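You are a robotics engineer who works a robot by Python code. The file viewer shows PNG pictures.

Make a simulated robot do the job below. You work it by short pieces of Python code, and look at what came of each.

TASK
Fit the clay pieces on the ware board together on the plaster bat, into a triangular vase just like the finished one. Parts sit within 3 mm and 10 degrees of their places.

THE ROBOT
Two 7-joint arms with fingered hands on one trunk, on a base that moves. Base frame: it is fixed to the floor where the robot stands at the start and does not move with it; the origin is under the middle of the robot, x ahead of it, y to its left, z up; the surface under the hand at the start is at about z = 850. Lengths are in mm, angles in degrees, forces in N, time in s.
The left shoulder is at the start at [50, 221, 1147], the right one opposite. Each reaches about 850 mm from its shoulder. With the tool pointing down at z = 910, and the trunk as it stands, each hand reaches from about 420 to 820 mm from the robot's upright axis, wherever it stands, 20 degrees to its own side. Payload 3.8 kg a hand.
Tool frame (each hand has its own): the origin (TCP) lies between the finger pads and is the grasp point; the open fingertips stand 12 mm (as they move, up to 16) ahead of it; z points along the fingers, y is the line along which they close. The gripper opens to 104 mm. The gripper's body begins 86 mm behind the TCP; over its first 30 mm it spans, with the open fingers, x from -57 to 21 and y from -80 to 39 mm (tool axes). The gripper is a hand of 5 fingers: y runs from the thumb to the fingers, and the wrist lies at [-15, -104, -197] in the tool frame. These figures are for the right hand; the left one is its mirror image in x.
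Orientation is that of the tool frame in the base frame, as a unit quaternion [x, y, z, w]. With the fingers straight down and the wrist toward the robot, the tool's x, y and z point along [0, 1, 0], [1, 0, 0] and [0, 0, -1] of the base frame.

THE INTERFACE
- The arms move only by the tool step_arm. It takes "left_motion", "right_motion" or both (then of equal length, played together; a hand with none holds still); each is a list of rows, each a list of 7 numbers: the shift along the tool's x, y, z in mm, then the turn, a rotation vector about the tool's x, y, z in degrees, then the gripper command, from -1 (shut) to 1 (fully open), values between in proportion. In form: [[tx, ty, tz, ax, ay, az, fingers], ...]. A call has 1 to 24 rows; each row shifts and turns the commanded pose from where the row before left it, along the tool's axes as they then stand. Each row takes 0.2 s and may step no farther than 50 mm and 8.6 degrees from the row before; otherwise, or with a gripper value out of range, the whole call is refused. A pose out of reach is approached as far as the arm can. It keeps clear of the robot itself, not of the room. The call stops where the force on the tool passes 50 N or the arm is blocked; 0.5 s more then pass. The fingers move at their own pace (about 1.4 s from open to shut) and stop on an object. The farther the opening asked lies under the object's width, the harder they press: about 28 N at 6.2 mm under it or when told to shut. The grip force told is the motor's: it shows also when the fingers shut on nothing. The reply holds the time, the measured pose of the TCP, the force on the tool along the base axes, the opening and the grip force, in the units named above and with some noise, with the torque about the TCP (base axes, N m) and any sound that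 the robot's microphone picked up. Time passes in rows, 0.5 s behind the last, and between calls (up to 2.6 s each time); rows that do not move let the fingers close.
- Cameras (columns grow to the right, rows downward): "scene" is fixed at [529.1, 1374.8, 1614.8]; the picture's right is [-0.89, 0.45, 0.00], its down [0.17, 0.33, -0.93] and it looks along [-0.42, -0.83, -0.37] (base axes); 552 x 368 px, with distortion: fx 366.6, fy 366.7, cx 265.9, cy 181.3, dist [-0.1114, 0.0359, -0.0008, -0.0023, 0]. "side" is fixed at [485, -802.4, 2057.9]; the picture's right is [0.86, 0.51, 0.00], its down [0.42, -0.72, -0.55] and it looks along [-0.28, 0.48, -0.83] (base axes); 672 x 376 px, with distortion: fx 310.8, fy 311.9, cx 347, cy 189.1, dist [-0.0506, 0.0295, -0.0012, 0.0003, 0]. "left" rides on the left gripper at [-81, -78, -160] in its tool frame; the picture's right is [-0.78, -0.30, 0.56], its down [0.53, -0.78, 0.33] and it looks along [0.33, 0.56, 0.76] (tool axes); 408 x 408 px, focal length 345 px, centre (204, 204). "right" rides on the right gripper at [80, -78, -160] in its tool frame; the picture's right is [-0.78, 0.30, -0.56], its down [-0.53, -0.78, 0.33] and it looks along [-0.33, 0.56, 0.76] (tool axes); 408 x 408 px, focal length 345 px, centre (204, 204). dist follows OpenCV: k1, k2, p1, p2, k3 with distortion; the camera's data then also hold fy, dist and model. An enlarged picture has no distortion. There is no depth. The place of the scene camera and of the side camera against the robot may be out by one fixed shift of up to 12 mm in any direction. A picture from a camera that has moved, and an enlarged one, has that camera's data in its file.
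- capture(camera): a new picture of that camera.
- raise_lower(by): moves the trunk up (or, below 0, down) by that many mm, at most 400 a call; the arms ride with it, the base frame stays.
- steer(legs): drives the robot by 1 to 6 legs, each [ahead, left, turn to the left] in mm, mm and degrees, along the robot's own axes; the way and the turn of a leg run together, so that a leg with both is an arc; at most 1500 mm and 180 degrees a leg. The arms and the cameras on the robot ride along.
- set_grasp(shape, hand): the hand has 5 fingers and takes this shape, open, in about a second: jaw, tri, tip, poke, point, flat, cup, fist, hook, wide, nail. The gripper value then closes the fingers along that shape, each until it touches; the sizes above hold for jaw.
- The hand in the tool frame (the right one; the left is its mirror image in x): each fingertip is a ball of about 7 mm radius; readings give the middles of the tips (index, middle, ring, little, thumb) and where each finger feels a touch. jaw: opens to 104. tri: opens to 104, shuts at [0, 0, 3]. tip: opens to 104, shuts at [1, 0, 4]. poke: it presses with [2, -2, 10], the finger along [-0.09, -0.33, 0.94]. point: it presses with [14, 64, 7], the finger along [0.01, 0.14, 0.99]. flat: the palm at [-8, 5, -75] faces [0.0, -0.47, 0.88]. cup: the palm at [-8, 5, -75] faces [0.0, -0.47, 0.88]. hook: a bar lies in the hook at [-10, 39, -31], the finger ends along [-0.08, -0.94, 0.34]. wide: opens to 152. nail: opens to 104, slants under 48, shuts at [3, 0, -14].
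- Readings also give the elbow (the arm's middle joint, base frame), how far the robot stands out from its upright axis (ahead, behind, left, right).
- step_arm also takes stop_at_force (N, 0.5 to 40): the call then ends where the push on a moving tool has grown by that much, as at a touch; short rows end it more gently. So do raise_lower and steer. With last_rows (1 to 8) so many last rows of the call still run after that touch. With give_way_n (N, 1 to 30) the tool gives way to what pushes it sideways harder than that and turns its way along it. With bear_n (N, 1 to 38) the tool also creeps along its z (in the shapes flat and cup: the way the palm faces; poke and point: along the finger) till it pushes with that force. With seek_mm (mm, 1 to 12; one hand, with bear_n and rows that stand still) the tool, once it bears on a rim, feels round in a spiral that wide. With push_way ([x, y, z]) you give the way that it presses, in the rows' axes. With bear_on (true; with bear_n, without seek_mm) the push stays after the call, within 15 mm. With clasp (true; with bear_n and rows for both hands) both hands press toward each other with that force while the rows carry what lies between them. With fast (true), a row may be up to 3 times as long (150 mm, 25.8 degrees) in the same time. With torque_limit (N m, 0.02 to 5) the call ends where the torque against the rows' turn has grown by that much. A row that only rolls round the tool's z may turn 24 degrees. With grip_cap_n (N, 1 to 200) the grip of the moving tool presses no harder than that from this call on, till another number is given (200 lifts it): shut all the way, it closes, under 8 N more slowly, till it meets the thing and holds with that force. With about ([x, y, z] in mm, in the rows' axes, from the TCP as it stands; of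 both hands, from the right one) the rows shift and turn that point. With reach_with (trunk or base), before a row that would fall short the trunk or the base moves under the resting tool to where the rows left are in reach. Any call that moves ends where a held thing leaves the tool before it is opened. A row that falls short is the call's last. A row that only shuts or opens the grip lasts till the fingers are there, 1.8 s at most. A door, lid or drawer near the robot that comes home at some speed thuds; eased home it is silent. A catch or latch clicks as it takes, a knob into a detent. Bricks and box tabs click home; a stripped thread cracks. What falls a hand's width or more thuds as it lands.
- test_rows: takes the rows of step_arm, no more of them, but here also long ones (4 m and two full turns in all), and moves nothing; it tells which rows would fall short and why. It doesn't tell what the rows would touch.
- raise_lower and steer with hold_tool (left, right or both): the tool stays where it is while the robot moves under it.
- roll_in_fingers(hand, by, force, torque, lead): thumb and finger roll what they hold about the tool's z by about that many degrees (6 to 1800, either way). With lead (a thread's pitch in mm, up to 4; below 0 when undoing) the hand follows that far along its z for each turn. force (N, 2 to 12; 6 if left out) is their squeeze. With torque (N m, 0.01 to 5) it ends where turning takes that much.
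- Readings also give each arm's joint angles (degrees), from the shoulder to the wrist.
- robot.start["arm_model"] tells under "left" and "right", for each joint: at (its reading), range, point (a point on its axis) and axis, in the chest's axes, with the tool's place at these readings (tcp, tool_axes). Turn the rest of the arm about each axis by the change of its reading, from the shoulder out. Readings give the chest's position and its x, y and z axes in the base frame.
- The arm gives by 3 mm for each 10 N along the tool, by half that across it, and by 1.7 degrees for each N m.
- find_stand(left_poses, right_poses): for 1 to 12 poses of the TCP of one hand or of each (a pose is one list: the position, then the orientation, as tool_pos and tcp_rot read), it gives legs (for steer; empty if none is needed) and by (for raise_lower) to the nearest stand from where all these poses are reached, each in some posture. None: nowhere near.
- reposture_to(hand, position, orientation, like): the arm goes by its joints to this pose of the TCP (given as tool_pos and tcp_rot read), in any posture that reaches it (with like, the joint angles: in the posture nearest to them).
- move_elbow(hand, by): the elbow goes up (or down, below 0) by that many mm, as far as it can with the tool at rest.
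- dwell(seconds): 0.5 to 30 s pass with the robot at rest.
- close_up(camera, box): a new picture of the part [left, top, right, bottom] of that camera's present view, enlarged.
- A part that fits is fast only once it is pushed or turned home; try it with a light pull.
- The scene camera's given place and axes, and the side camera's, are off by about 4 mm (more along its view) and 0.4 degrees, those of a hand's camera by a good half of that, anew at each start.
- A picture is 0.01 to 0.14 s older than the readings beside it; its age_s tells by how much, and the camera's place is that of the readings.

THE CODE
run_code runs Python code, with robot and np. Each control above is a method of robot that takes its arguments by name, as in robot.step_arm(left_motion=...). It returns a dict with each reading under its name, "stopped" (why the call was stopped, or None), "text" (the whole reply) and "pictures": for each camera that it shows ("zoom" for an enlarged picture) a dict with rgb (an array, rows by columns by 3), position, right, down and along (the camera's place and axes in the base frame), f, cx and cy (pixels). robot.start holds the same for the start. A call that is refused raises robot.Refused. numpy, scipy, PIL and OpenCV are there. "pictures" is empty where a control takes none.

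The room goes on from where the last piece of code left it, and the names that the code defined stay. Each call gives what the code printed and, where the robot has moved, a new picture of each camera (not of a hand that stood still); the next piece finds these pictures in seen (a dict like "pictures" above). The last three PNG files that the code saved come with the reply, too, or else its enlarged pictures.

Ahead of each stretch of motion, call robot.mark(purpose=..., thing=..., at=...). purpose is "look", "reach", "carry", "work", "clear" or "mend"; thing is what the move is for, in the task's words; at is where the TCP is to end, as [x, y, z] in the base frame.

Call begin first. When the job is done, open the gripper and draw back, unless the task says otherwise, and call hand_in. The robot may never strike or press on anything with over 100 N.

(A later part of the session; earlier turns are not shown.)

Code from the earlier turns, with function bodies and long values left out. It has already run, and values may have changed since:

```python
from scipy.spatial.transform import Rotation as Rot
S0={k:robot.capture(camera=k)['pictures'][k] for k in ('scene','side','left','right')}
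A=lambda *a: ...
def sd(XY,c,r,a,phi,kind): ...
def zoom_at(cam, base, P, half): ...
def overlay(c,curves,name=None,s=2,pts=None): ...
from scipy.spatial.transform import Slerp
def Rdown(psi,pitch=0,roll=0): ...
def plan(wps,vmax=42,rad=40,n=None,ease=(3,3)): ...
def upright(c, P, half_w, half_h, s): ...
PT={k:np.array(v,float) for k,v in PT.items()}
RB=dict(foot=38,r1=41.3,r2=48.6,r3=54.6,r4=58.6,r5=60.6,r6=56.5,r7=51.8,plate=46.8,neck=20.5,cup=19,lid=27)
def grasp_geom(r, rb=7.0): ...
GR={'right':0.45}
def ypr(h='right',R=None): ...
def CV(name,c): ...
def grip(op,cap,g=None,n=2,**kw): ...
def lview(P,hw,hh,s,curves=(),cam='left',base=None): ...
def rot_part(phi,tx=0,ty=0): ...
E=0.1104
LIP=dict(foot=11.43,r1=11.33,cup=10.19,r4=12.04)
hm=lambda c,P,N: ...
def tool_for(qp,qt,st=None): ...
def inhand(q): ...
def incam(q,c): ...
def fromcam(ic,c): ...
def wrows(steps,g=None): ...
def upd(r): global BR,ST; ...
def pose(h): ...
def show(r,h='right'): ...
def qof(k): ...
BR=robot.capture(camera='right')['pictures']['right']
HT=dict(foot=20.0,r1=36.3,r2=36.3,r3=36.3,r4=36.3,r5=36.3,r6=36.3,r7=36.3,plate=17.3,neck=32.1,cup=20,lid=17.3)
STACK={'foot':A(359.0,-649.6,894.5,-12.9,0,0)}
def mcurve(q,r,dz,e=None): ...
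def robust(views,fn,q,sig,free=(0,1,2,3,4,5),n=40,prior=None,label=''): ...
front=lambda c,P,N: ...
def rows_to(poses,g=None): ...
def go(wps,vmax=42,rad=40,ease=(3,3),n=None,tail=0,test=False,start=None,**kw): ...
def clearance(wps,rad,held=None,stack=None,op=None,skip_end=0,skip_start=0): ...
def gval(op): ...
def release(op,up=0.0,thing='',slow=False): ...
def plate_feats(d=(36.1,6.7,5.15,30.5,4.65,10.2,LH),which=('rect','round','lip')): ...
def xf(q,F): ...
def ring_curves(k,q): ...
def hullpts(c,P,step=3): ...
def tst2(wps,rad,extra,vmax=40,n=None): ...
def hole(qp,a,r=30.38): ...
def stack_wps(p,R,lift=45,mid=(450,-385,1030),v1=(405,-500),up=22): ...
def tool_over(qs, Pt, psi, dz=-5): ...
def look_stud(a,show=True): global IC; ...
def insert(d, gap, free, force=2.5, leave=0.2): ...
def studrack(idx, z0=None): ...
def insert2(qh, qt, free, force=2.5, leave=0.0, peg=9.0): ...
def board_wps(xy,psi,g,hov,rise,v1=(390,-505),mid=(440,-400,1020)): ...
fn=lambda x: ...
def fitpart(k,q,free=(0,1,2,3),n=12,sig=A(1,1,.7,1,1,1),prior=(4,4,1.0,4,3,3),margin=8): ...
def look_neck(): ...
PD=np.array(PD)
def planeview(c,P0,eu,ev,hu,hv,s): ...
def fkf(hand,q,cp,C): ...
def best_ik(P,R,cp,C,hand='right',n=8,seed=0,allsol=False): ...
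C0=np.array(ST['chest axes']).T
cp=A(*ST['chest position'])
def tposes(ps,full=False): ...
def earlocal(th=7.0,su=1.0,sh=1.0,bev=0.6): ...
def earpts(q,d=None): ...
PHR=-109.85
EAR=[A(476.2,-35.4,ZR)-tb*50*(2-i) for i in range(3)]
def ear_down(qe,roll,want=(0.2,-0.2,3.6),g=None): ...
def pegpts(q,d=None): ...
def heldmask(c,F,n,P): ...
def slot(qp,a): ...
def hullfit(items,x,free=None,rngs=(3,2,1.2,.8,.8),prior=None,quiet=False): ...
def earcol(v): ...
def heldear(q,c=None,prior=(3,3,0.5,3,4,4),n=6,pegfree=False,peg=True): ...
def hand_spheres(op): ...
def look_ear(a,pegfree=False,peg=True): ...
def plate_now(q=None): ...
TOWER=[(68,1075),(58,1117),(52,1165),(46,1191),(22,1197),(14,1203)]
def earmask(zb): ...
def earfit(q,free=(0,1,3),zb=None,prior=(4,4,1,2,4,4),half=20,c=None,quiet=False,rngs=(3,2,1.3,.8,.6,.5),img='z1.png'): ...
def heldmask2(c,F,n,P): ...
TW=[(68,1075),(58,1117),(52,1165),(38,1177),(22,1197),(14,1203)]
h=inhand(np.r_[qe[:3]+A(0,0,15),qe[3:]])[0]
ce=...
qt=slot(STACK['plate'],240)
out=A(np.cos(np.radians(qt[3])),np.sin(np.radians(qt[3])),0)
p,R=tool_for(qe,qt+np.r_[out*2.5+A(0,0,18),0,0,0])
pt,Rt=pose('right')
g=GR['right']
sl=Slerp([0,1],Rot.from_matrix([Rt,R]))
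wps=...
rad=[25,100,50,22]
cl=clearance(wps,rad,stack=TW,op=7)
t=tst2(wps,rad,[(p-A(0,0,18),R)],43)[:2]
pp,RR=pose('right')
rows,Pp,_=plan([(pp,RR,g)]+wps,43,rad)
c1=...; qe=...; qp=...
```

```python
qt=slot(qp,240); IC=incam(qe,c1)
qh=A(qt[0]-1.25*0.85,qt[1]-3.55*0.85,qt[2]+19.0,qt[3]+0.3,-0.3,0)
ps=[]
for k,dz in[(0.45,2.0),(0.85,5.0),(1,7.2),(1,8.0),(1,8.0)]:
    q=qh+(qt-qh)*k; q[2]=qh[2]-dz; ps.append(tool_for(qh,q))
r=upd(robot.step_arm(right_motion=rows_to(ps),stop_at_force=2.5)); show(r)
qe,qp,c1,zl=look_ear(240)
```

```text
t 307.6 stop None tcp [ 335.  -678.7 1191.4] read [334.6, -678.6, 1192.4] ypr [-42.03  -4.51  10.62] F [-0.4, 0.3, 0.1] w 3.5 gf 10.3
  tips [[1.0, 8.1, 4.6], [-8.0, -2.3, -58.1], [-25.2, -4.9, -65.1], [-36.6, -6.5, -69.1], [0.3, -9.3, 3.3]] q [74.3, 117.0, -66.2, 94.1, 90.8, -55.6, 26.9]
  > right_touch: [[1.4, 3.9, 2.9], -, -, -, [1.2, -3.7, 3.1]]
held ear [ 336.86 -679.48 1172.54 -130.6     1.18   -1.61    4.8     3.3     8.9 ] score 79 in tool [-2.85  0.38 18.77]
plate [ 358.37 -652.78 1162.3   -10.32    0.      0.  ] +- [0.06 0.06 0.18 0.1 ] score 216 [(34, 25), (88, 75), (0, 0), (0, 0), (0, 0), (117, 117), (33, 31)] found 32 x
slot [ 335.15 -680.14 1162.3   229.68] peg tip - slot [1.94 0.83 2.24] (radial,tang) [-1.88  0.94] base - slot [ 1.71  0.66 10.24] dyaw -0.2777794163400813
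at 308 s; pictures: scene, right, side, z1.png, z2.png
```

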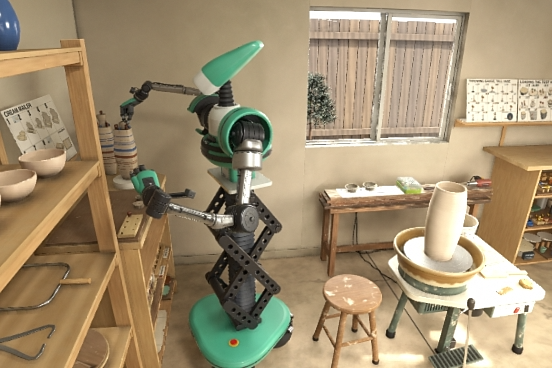

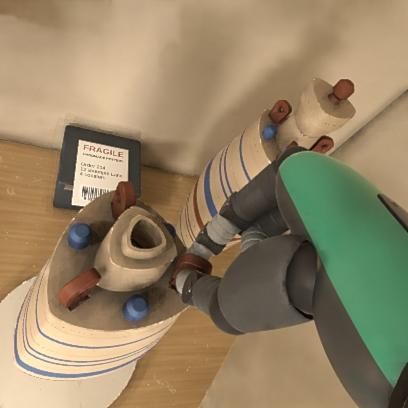

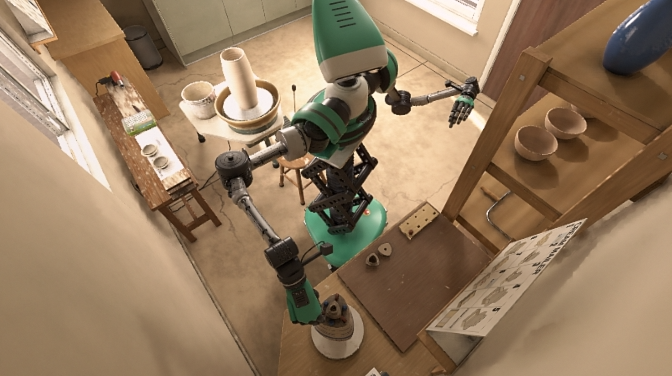

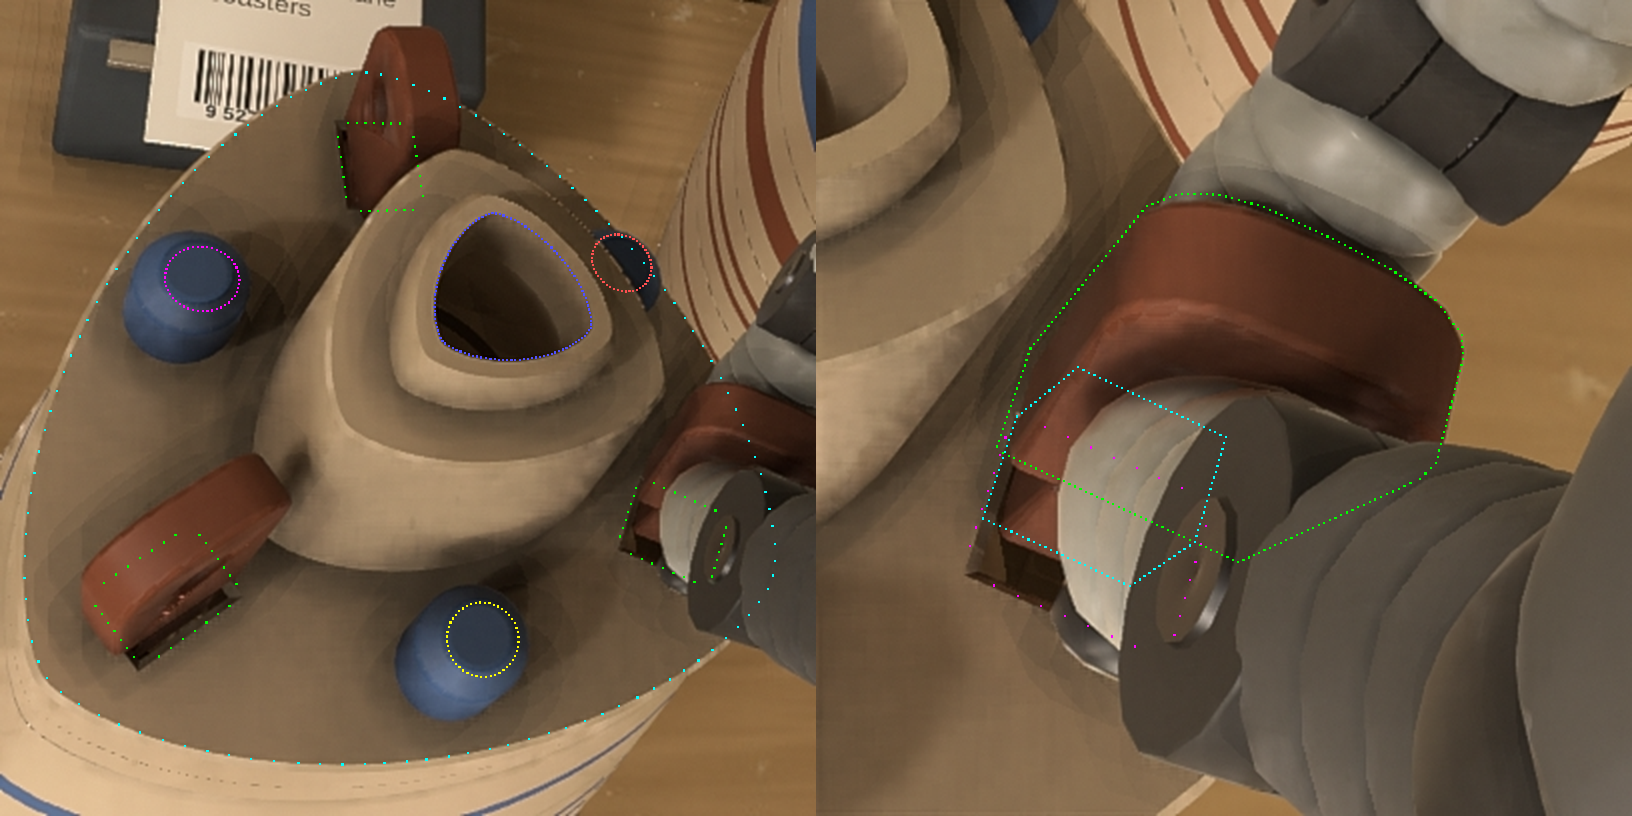

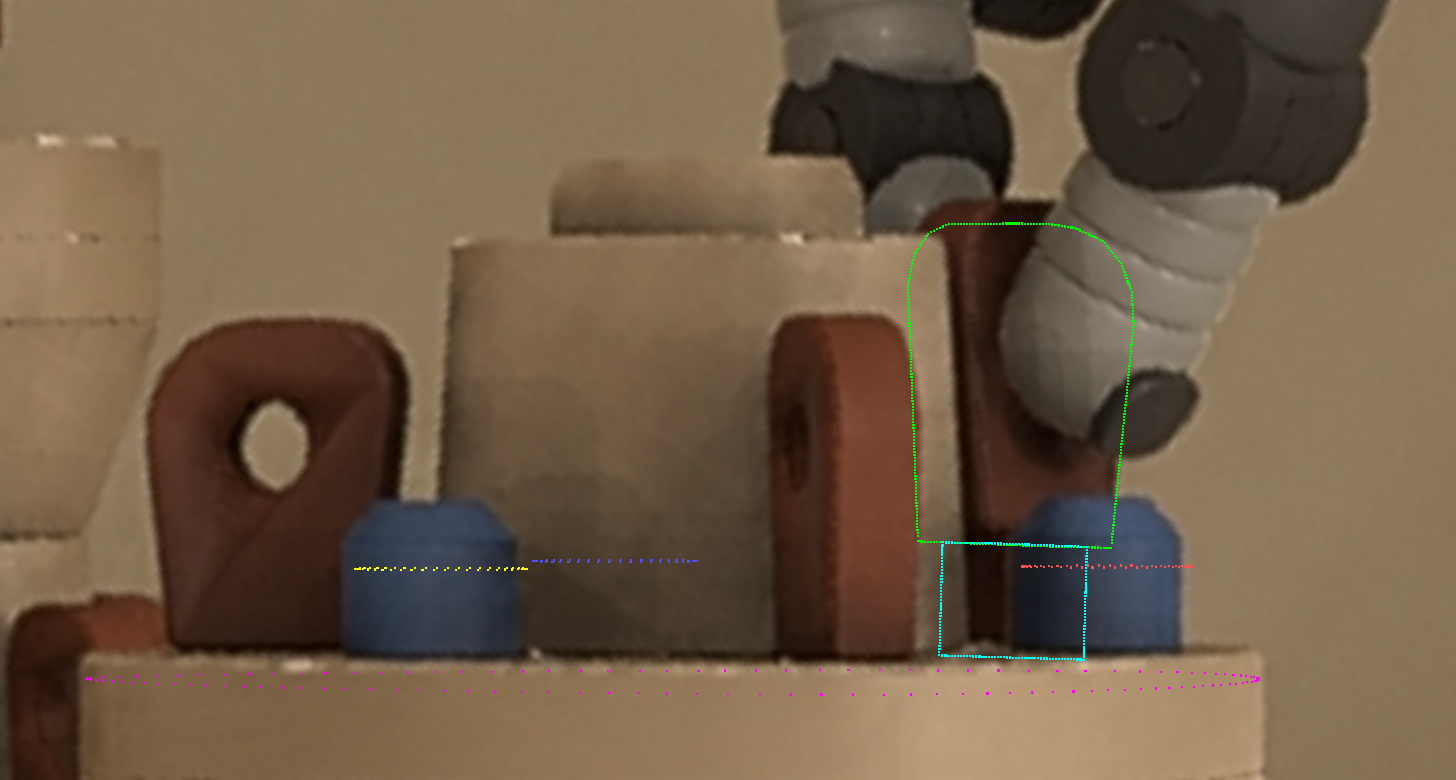

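```python
qe=fromcam(IC,c1); qt=slot(qp,240); tip=qe[:3]+rot_part(*qe[3:6])@A(0,0,-8.9); print(qe,qt,tip-qt[:3],(tip-qt[:3])@rot_part(*qt[3:6]))
F=plate_feats(tuple(PD),('rect',)); overlay(c1,[hullpts(c1,earpts(qe)),hullpts(c1,pegpts(qe)),xf(qp,F)[0]],'z1.png',s=2.5)
```

```text
[ 336.21 -679.84 1172.62 -129.59   -0.53   -0.05] [ 335.15 -680.14 1162.3   229.68    0.      0.  ] [1.07 0.22 1.42] [-0.86  0.67  1.42]
at 308 s; pictures: z1.png
```

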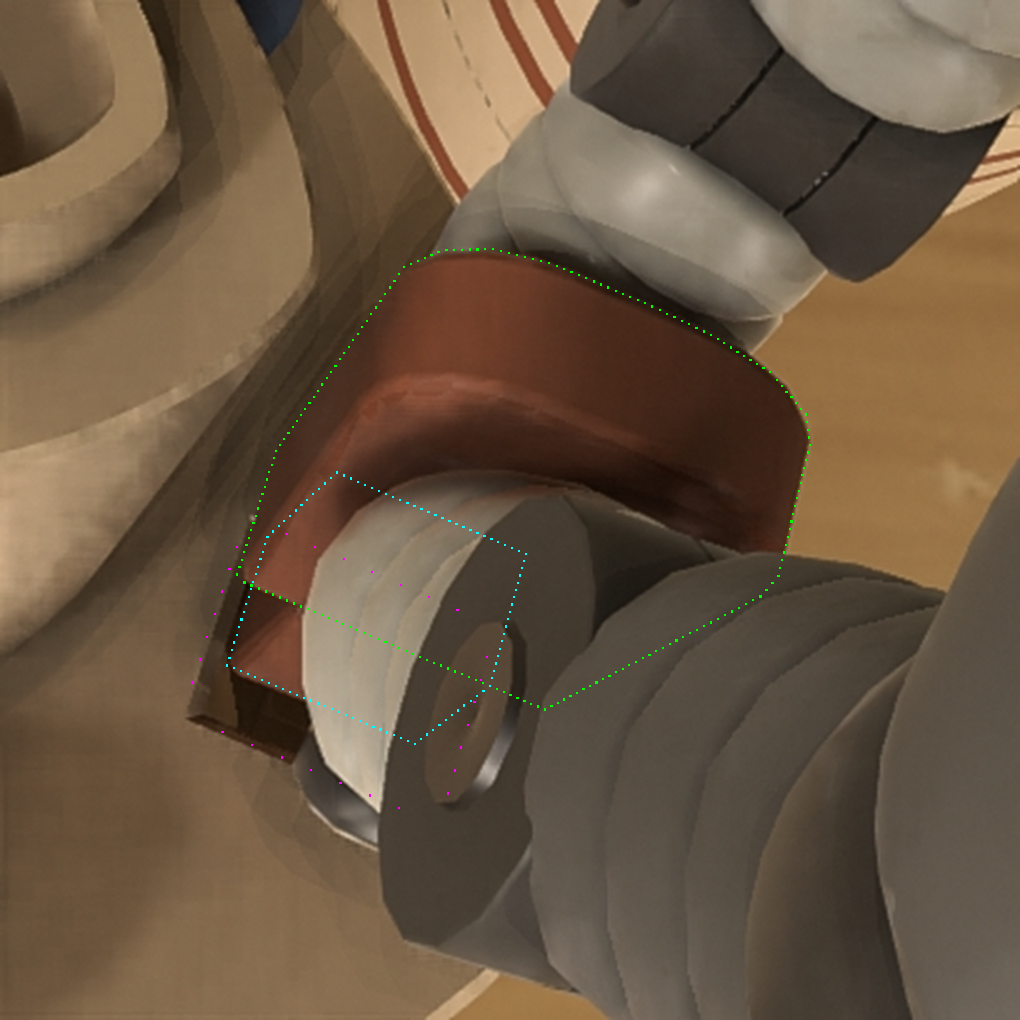

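```python
qh=A(qt[0]+0.7,qt[1]+0.05,qt[2]+10.0,qt[3],0,0)
r=insert2(qh,qt,1.2,leave=-0.3)
qe=fromcam(IC,CV('right',BR)); c1=CV('right',zoom_at('right',BR,qe[:3]+A(0,0,8),24)); overlay(c1,[],'z1.png',s=2)
lview(STACK['plate'][:3]+A(0,0,20),56,30,13).save('z2.png')
```

```text
t 309.8 stop None tcp [ 333.7 -679.2 1182.7] read [332.8, -678.5, 1182.7] ypr [-42.12  -4.64  10.65] F [0.0, 0.6, 2.0] w 3.6 gf 9.7
  tips [[1.0, 8.1, 4.6], [-8.0, -2.3, -58.1], [-24.8, -4.0, -65.2], [-36.6, -6.5, -69.1], [0.8, -7.9, 2.4]] q [74.2, 117.5, -67.8, 94.7, 90.8, -53.8, 27.1]
  > right_touch: [[1.3, 3.6, 2.4], -, -, -, [1.2, -2.9, 3.4]]
at 310 s; pictures: scene, right, side, z1.png, z2.png
```

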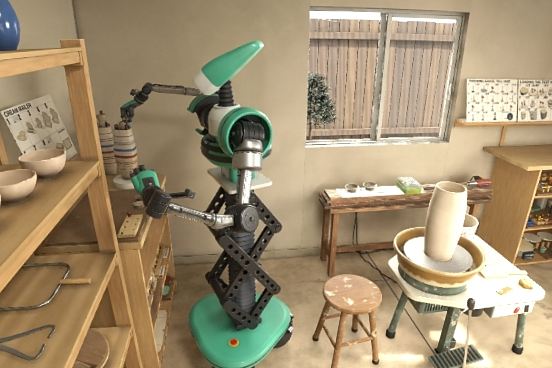

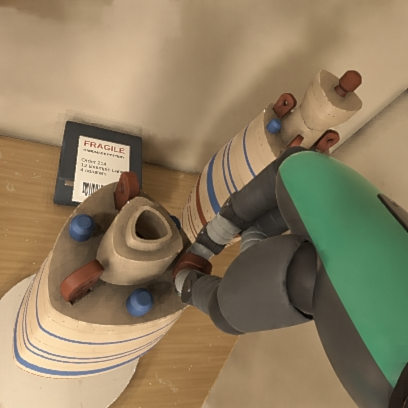

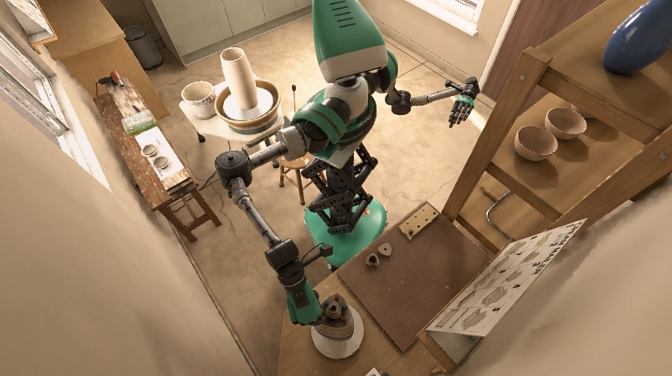

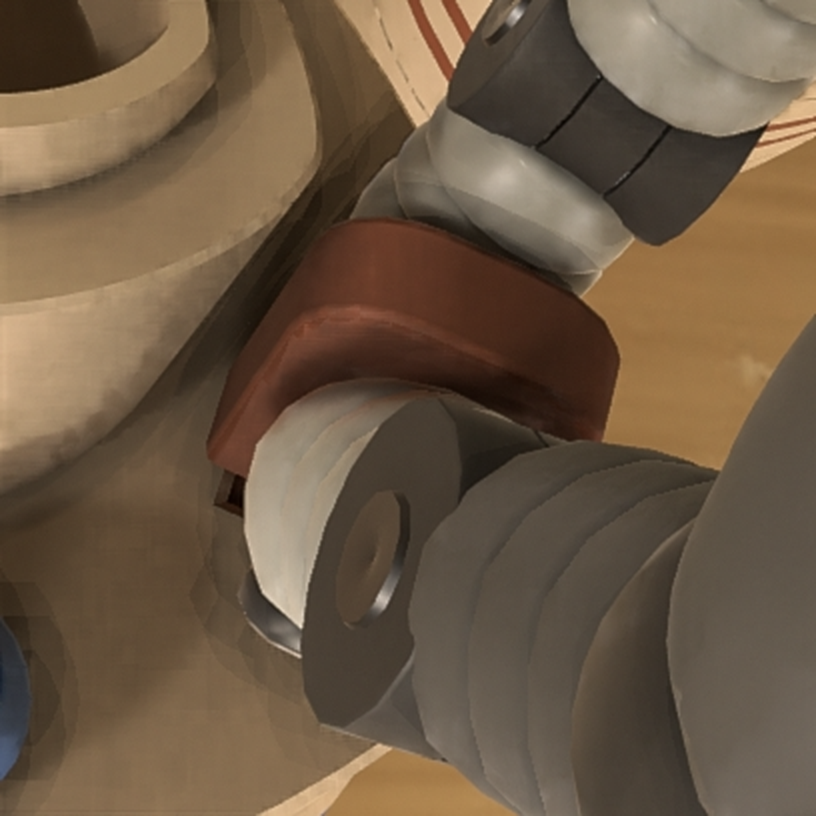

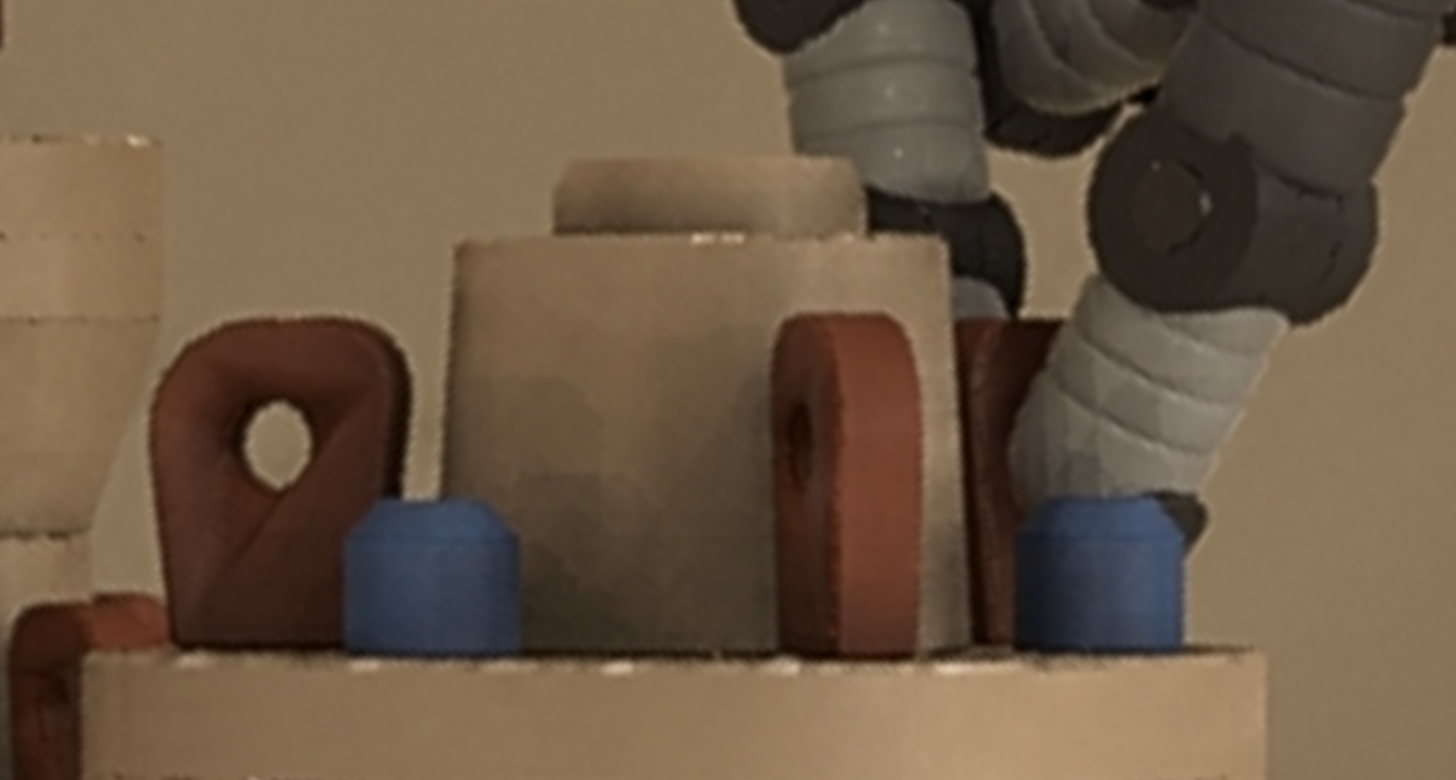

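```python
r=release(19,0,'red ear')
q=qof('cup'); w,off=grasp_geom(25.0); psi=q[3]; xy=q[:2]+Rdown(psi)[:2,1]*off; print(w,off)
pt,Rt=pose('right'); Rg=Rdown(psi); sl=Slerp([0,1],Rot.from_matrix([Rt,Rg])); hov=A(*xy,909)
wps=[(pt+A(-2,-2,52),Rt,GR['right']),(A(365,-505,1228),sl(0.4).as_matrix(),0.0),(A(385,-410,1050),sl(0.8).as_matrix(),0.7),(hov+A(3,-3,36),Rg,1),(hov,Rg,1)]; rad=[18,50,80,26]
print(clearance(wps,rad,stack=TOWER,op=60),tst2(wps,rad,[(A(*xy,877),Rg),(A(*xy,930),Rg),(A(366,-293,877),Rdown(-29.5))],40)[:2])
print(best_ik(A(*xy,877),Rg,cp,C0),best_ik(A(366,-293,875),Rdown(-29.5),cp,C0))
lview(STACK['plate'][:3]+A(0,0,20),56,30,13).save('z2.png')
```

```text
t 311.3 stop None tcp [ 332.2 -678.4 1181.7] read [334.3, -678.7, 1181.9] ypr [-42.16  -4.42  10.59] F [0.03, 0.12, 0.6] w 18.5 gf 0.1
  tips [[0.2, 16.6, 4.2], [-7.6, -4.1, -49.4], [-25.4, -5.9, -57.7], [-36.7, -7.4, -64.2], [0.9, -16.7, 2.7]] q [74.2, 117.5, -67.9, 94.7, 90.8, -53.8, 27.1]
47.39241945318858 1.3962097265942877
{'shelf': 169, 'post': 321, 'rail': 321, 'model': 113, 'stack': -1} (17, 'every row is in reach')
(19.3, array([ 49.,  93., -92., 125.,  15., -37.,  82.])) (17.4, array([ 46.,  75., -85., 127.,  16., -71., 103.]))
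at 311 s; pictures: scene, right, side, z2.png
```

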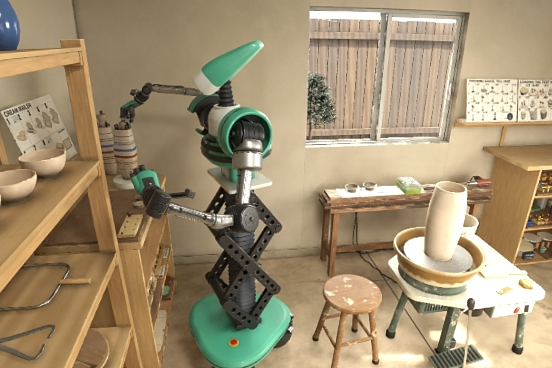

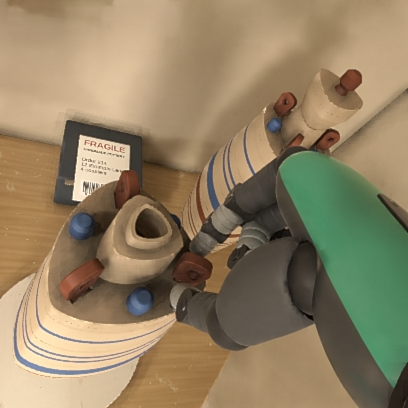

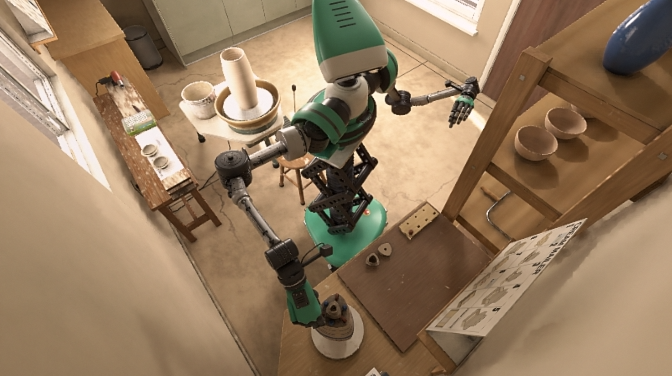

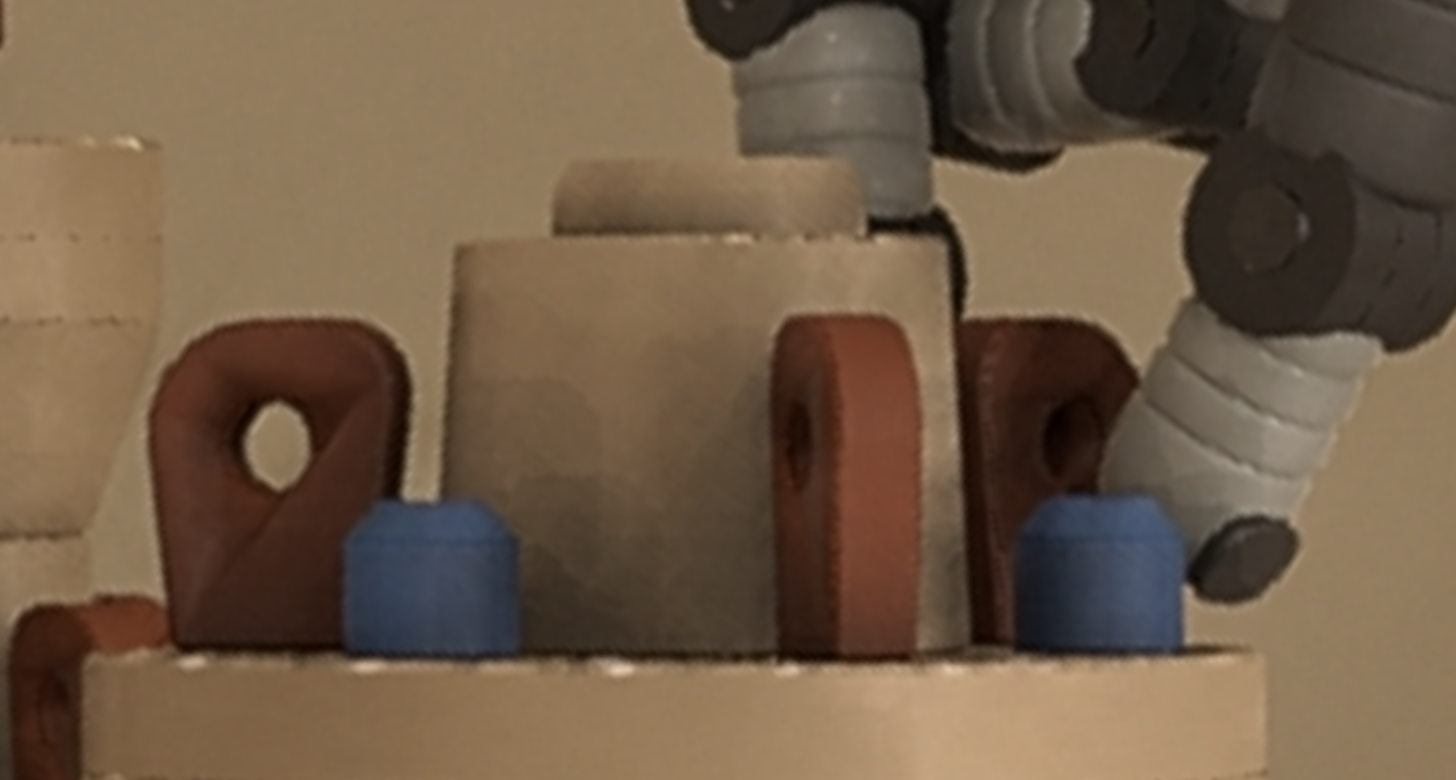

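```python
robot.mark(purpose='reach',thing='flared cup',at=[*xy,877])
r=go(wps,vmax=40,rad=rad)
r=upd(robot.set_grasp(shape='tri',hand='right')); GR['right']=1.0; SHAPE='tri'; show(r)
ch=CV('right',zoom_at('right',BR,q[:3]-A(0,0,6),40))
fn=lambda x:[mcurve(x[:6],x[7],0),mcurve(x[:6],x[6],x[8])]
x=robust([(ch,[(0,0,hm),(1,1,hm)],0.12)],fn,np.r_[q,26.88-10.19,26.88,6.5],A(1.5,1.5,0,2,0,0,.3,.3,.3),free=(0,1,3,6,7,8),n=30,prior=(5,5,1,5,1,1,1,1,1),label='cup')
overlay(ch,[c[0] for c in fn(x)]+[mcurve(x[:6],19,-20)[0]],'z1.png',s=2)
lview(STACK['plate'][:3]+A(0,0,20),56,30,13).save('z2.png')
```

```text
t 315.3 stop None tcp [ 348.5 -361.4  910.3] read [347.3, -360.1, 911.7] ypr [-5.83  0.17  0.58] F [0.0, 0.6, 0.0] w 101.1 gf 0.0
  tips [[-0.3, 58.5, 3.0], [-8.3, -4.0, -47.9], [-24.6, -8.1, -56.4], [-35.8, -8.0, -62.3], [0.5, -60.6, 1.5]] q [52.7, 97.9, -88.9, 129.7, 25.7, -37.8, 73.5]
t 316.2 stop None tcp [ 348.6 -361.5  910.6] read [347.4, -360.2, 912.0] ypr [-5.86  0.17  0.57] F [0.4, -0.2, 0.5] w 97.1 gf 0.1
  tips [[7.9, 59.1, 2.9], [-9.6, 51.9, 3.8], [-24.6, -8.1, -56.4], [-35.8, -8.0, -62.3], [0.7, -59.7, 2.4]] q [52.7, 98.0, -88.9, 129.7, 25.7, -37.8, 73.4]
cup [ 346.   -362.13  880.24   -5.83    0.      0.     16.64   26.89    6.61] +- [0.03 0.04 0.23 0.03 0.03 0.11] score 230 [(120, 120), (120, 118)] found 34 x
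at 318 s; pictures: scene, right, side, z1.png, z2.png
```

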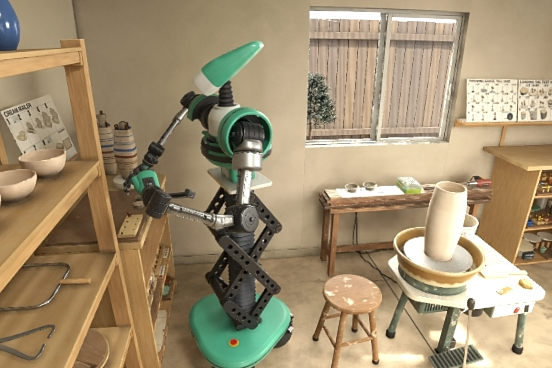

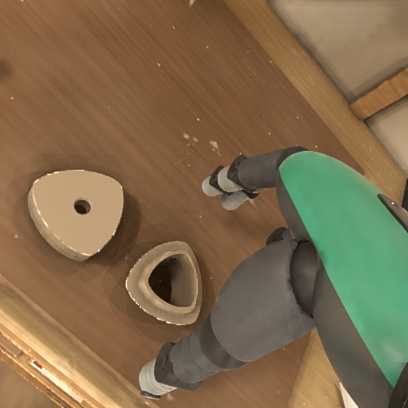

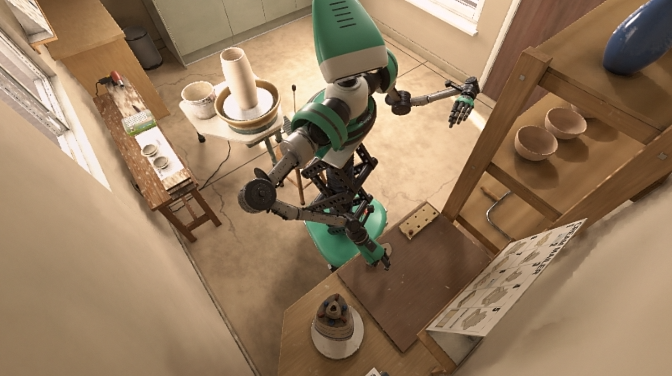

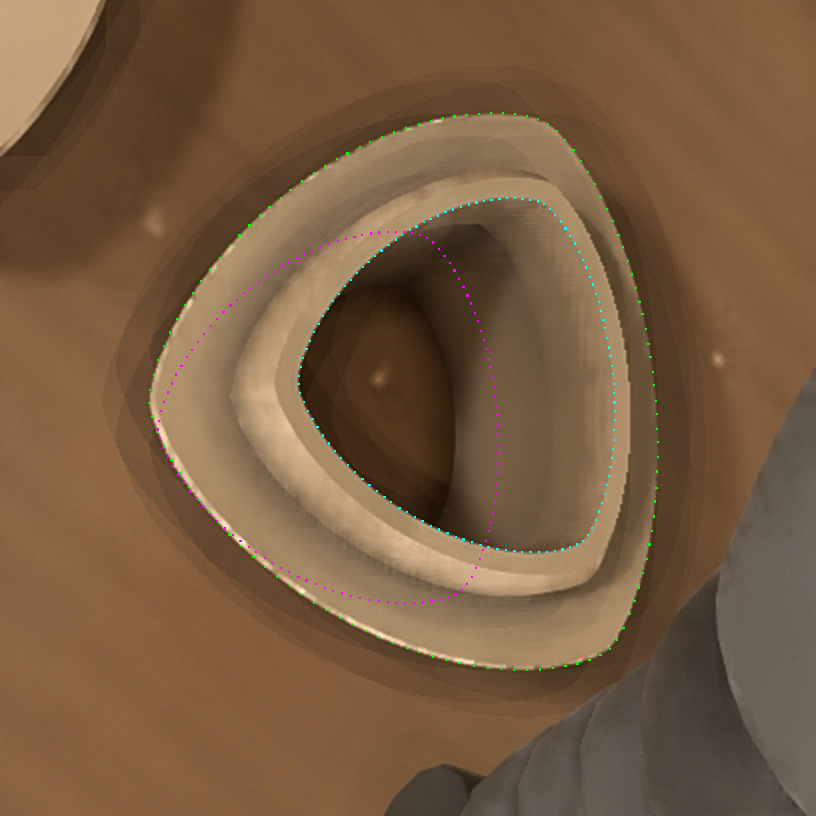

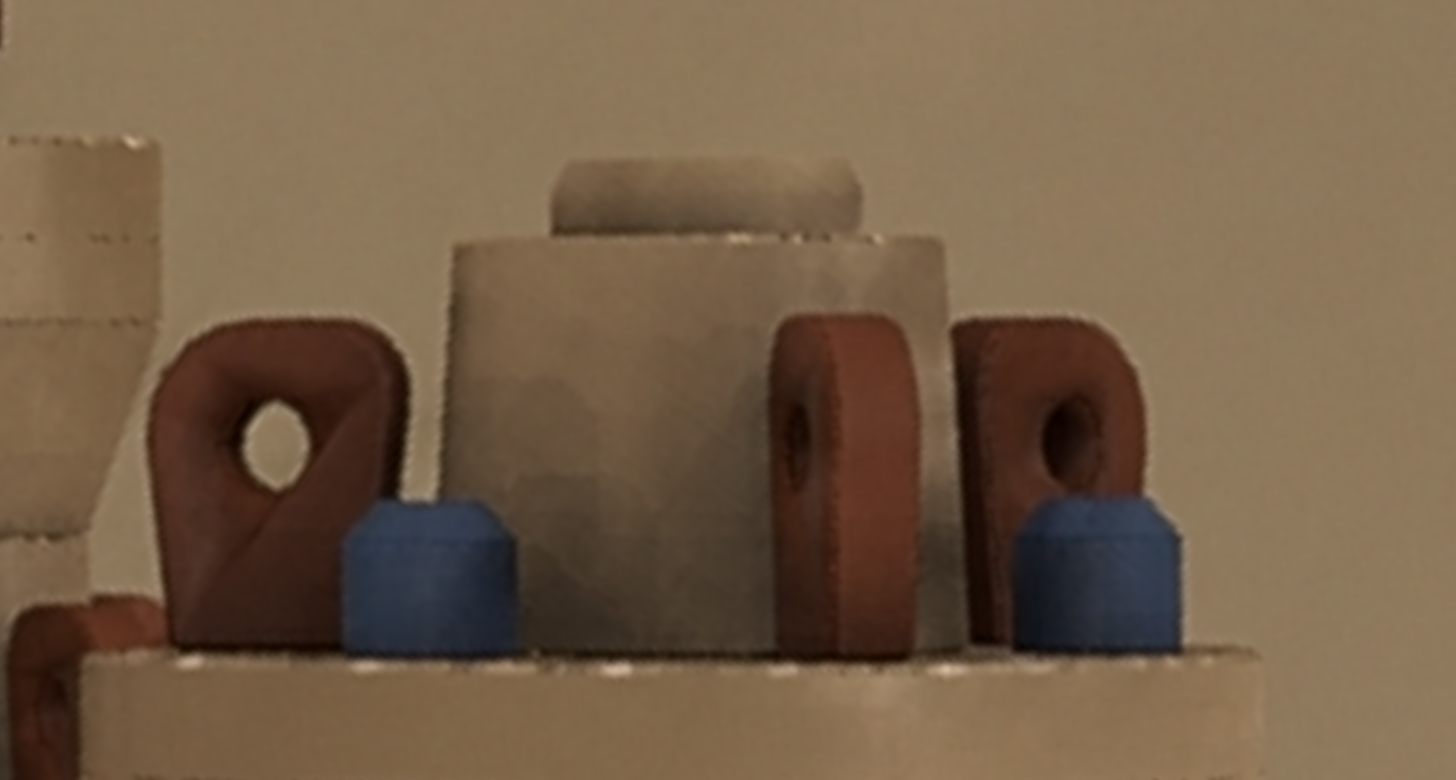

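```python
q=x[:6].copy(); PT['cup'][:]=[q[0],q[1],q[3],q[2],26.89]; LIP['cup']=26.89-16.64
LZ=CV('right',zoom_at('right',BR,qof('lid')[:3]-A(0,0,6),40))
R=Rdown(q[3]); p=q[:3]-R@A(0,-1.0,-3.0); pt,Rt=pose('right'); g=gval(68)
r=go([(A(p[0],p[1],pt[2]-12),R,gval(84)),(p,R,g)],vmax=10,rad=(4,),ease=(2,3),tail=1)
def fitcup(q,free=(0,1,2,3),n=12,sig=A(1,1,.7,1,1,1),prior=(4,4,1.0,4,3,3),k='cup'):
    fn0=lambda q: ring_curves(k,q)
    ch=CV('right',zoom_at('right',BR,fn0(q)[0][0],10))
    q=robust([(ch,[(0,0,hm),(1,1,hm)],0.12)],fn0,q,sig,n=n,free=free,prior=prior,label=k)
    overlay(ch,[c[0] for c in fn0(q)]+[mcurve(q,RB[k],-HT[k])[0]],'z1.png',s=2); print('in tool',inhand(q)[0],'dphi',q[3]-ypr()[0]); return q,ch
q,ch=fitcup(q); a=inhand(q)[0]
if abs(a[0])<1.5 and abs(a[1]+1)<2 and -5.5<a[2]<-1.5:
    r=grip(22,11,n=1)
    qh,ch=fitcup(q,free=range(6))
```

```text
t 322.1 stop None tcp [ 345.9 -360.8  877.2] read [346.8, -360.2, 879.5] ypr [-5.81 -0.16 -0.17] F [0.1, 0.1, 0.3] w 67.6 gf 0.1
  tips [[7.7, 40.8, 4.8], [-8.7, 41.7, 3.1], [-24.6, -8.1, -56.4], [-35.8, -8.0, -62.3], [-0.5, -42.4, 3.4]] q [50.6, 93.8, -91.9, 126.2, 16.7, -37.3, 80.3]
cup [ 344.79 -362.01  879.93   -5.91    0.      0.  ] +- [0.1  0.11 0.24 0.29] score 159 [(96, 93), (83, 76)] found 17 x
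in tool [-1.32 -0.94 -2.76] dphi -0.09891081737545804
t 323.6 stop None tcp [ 345.7 -361.   876.8] read [346.7, -360.4, 879.2] ypr [-5.83 -0.15 -0.17] F [0.03, -0.03, 0.05] w 38.8 gf 10.9
  tips [[8.2, 25.2, 3.8], [-9.7, 27.9, 3.8], [-24.7, -6.9, -60.6], [-35.7, -7.3, -67.1], [0.9, -28.7, 3.0]] q [50.6, 93.8, -91.9, 126.1, 16.7, -37.3, 80.4]
  > right_touch: [[6.5, 22.0, 1.9], [-6.5, 23.0, 2.2], -, -, [0.2, -24.6, -1.6]]
cup [ 344.65 -362.51  879.22   -5.56    1.86    1.24] +- [0.25 0.24 0.47 0.37 0.33 0.54] score 120 [(70, 53), (97, 80)] found 18 x
in tool [-1.59 -0.88 -2.37] dphi 0.2657962024579623
at 324 s; pictures: scene, right, side, z1.png
```

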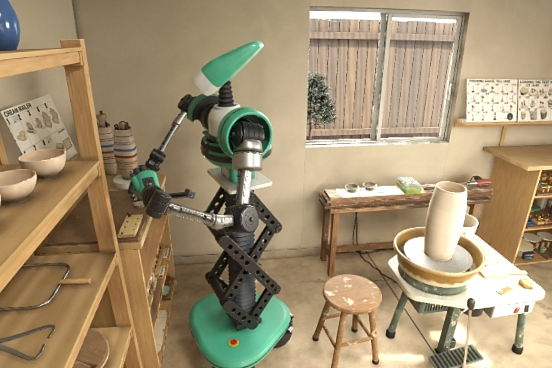

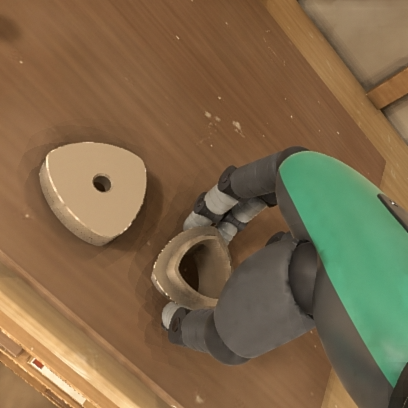

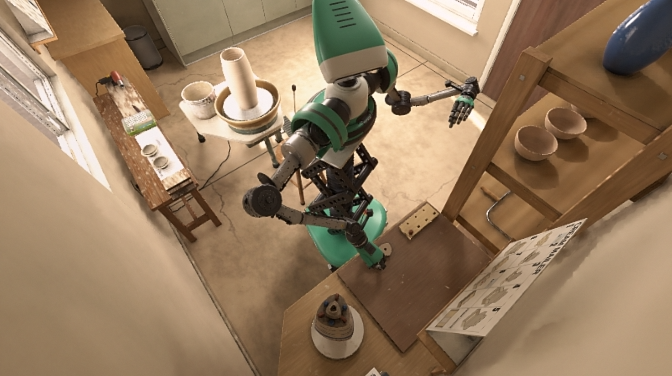

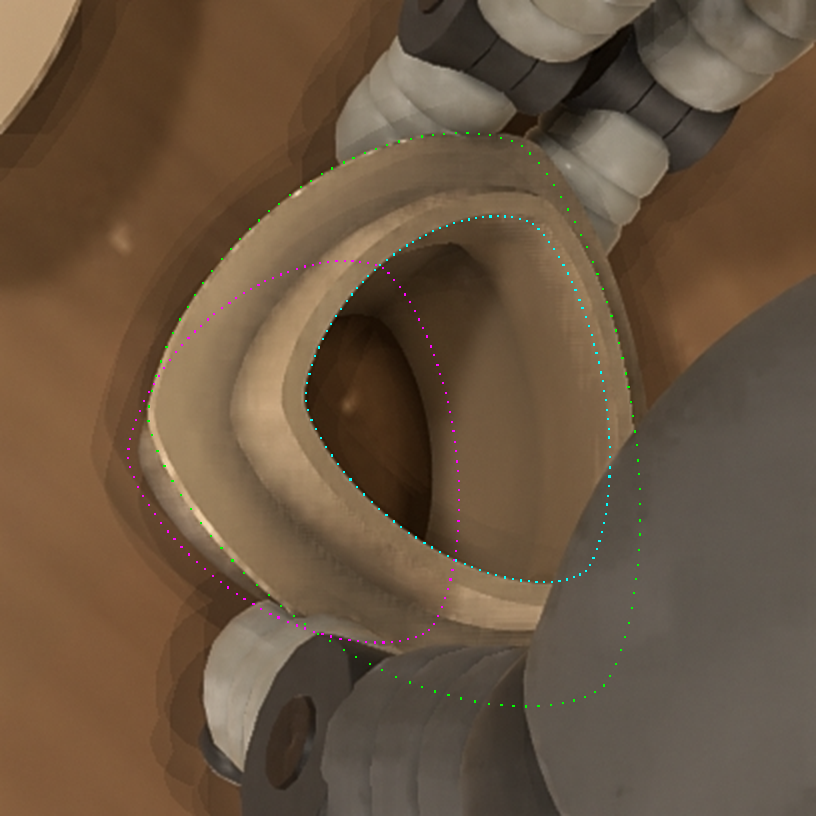

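```python
robot.mark(purpose='carry',thing='flared cup',at=[358,-652,1213])
IC=incam(q,ch)
r=upd(robot.step_arm(right_motion=wrows([(0,0,2),(0,0,5),(0,0,7),(0,0,6)]))); show(r)
def fitcup(q,free=range(6),n=24,sig=A(1,1,1,1,1.5,1.5),prior=(4,4,2.0,4,3,3),k='cup',img=True):
    fn0=lambda q: ring_curves(k,q)+[mcurve(q,RB[k],-HT[k])]
    ch=CV('right',zoom_at('right',BR,fn0(q)[0][0],10))
    def sil(c,P,N): # bottom rim only where it shows outside the top rim
        R=rot_part(*q[3:6]); a=(P-q[:3])@R; o=(c['position']-q[:3])@R; X=a+(o-a)*(-a[:,2]/(o[2]-a[:,2]))[:,None]
        return front(c,P,N)&(sd(X[:,:2],A(0,0),PT[k][4],E*PT[k][4],0,'cos')>0.7)
    q=robust([(ch,[(0,0,hm),(1,1,hm),(2,0,sil)],0.12)],fn0,q,sig,n=n,free=free,prior=prior,label=k)
    if img: overlay(ch,[c[0] for c in fn0(q)],'z1.png',s=2)
    print('in tool',inhand(q)[0],'dphi',q[3]-ypr()[0]); return q,ch
qh,ch=fitcup(fromcam(IC,CV('right',BR)))
lview(qh[:3]-A(0,0,8),45,28,12,[c[0] for c in ring_curves('cup',qh)],cam='side').save('z2.png')
```

```text
t 324.9 stop None tcp [ 344.8 -361.3  897.7] read [344.5, -360.7, 897.6] ypr [-5.86 -0.16 -0.22] F [0.4, 0.8, -0.4] w 39.7 gf 10.6
  tips [[8.9, 26.2, 3.8], [-9.7, 27.9, 3.8], [-25.0, -4.7, -64.8], [-37.0, -6.4, -70.7], [1.2, -27.2, 3.7]] q [51.3, 96.6, -89.9, 128.9, 21.0, -38.0, 76.9]
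  > right_touch: [[5.8, 21.7, 1.4], [-6.9, 23.4, 1.7], -, -, [0.0, -24.2, -0.5]]
cup [ 344.64 -363.66  898.78   -6.04    3.07   -1.02] +- [0.16 0.2  0.37 0.41 0.33 0.27] score 115 [(74, 42), (97, 81), (21, 14)] found 35 x
in tool [-2.37  0.03 -1.05] dphi -0.17733495883968953
at 325 s; pictures: scene, right, side, z1.png, z2.png
```

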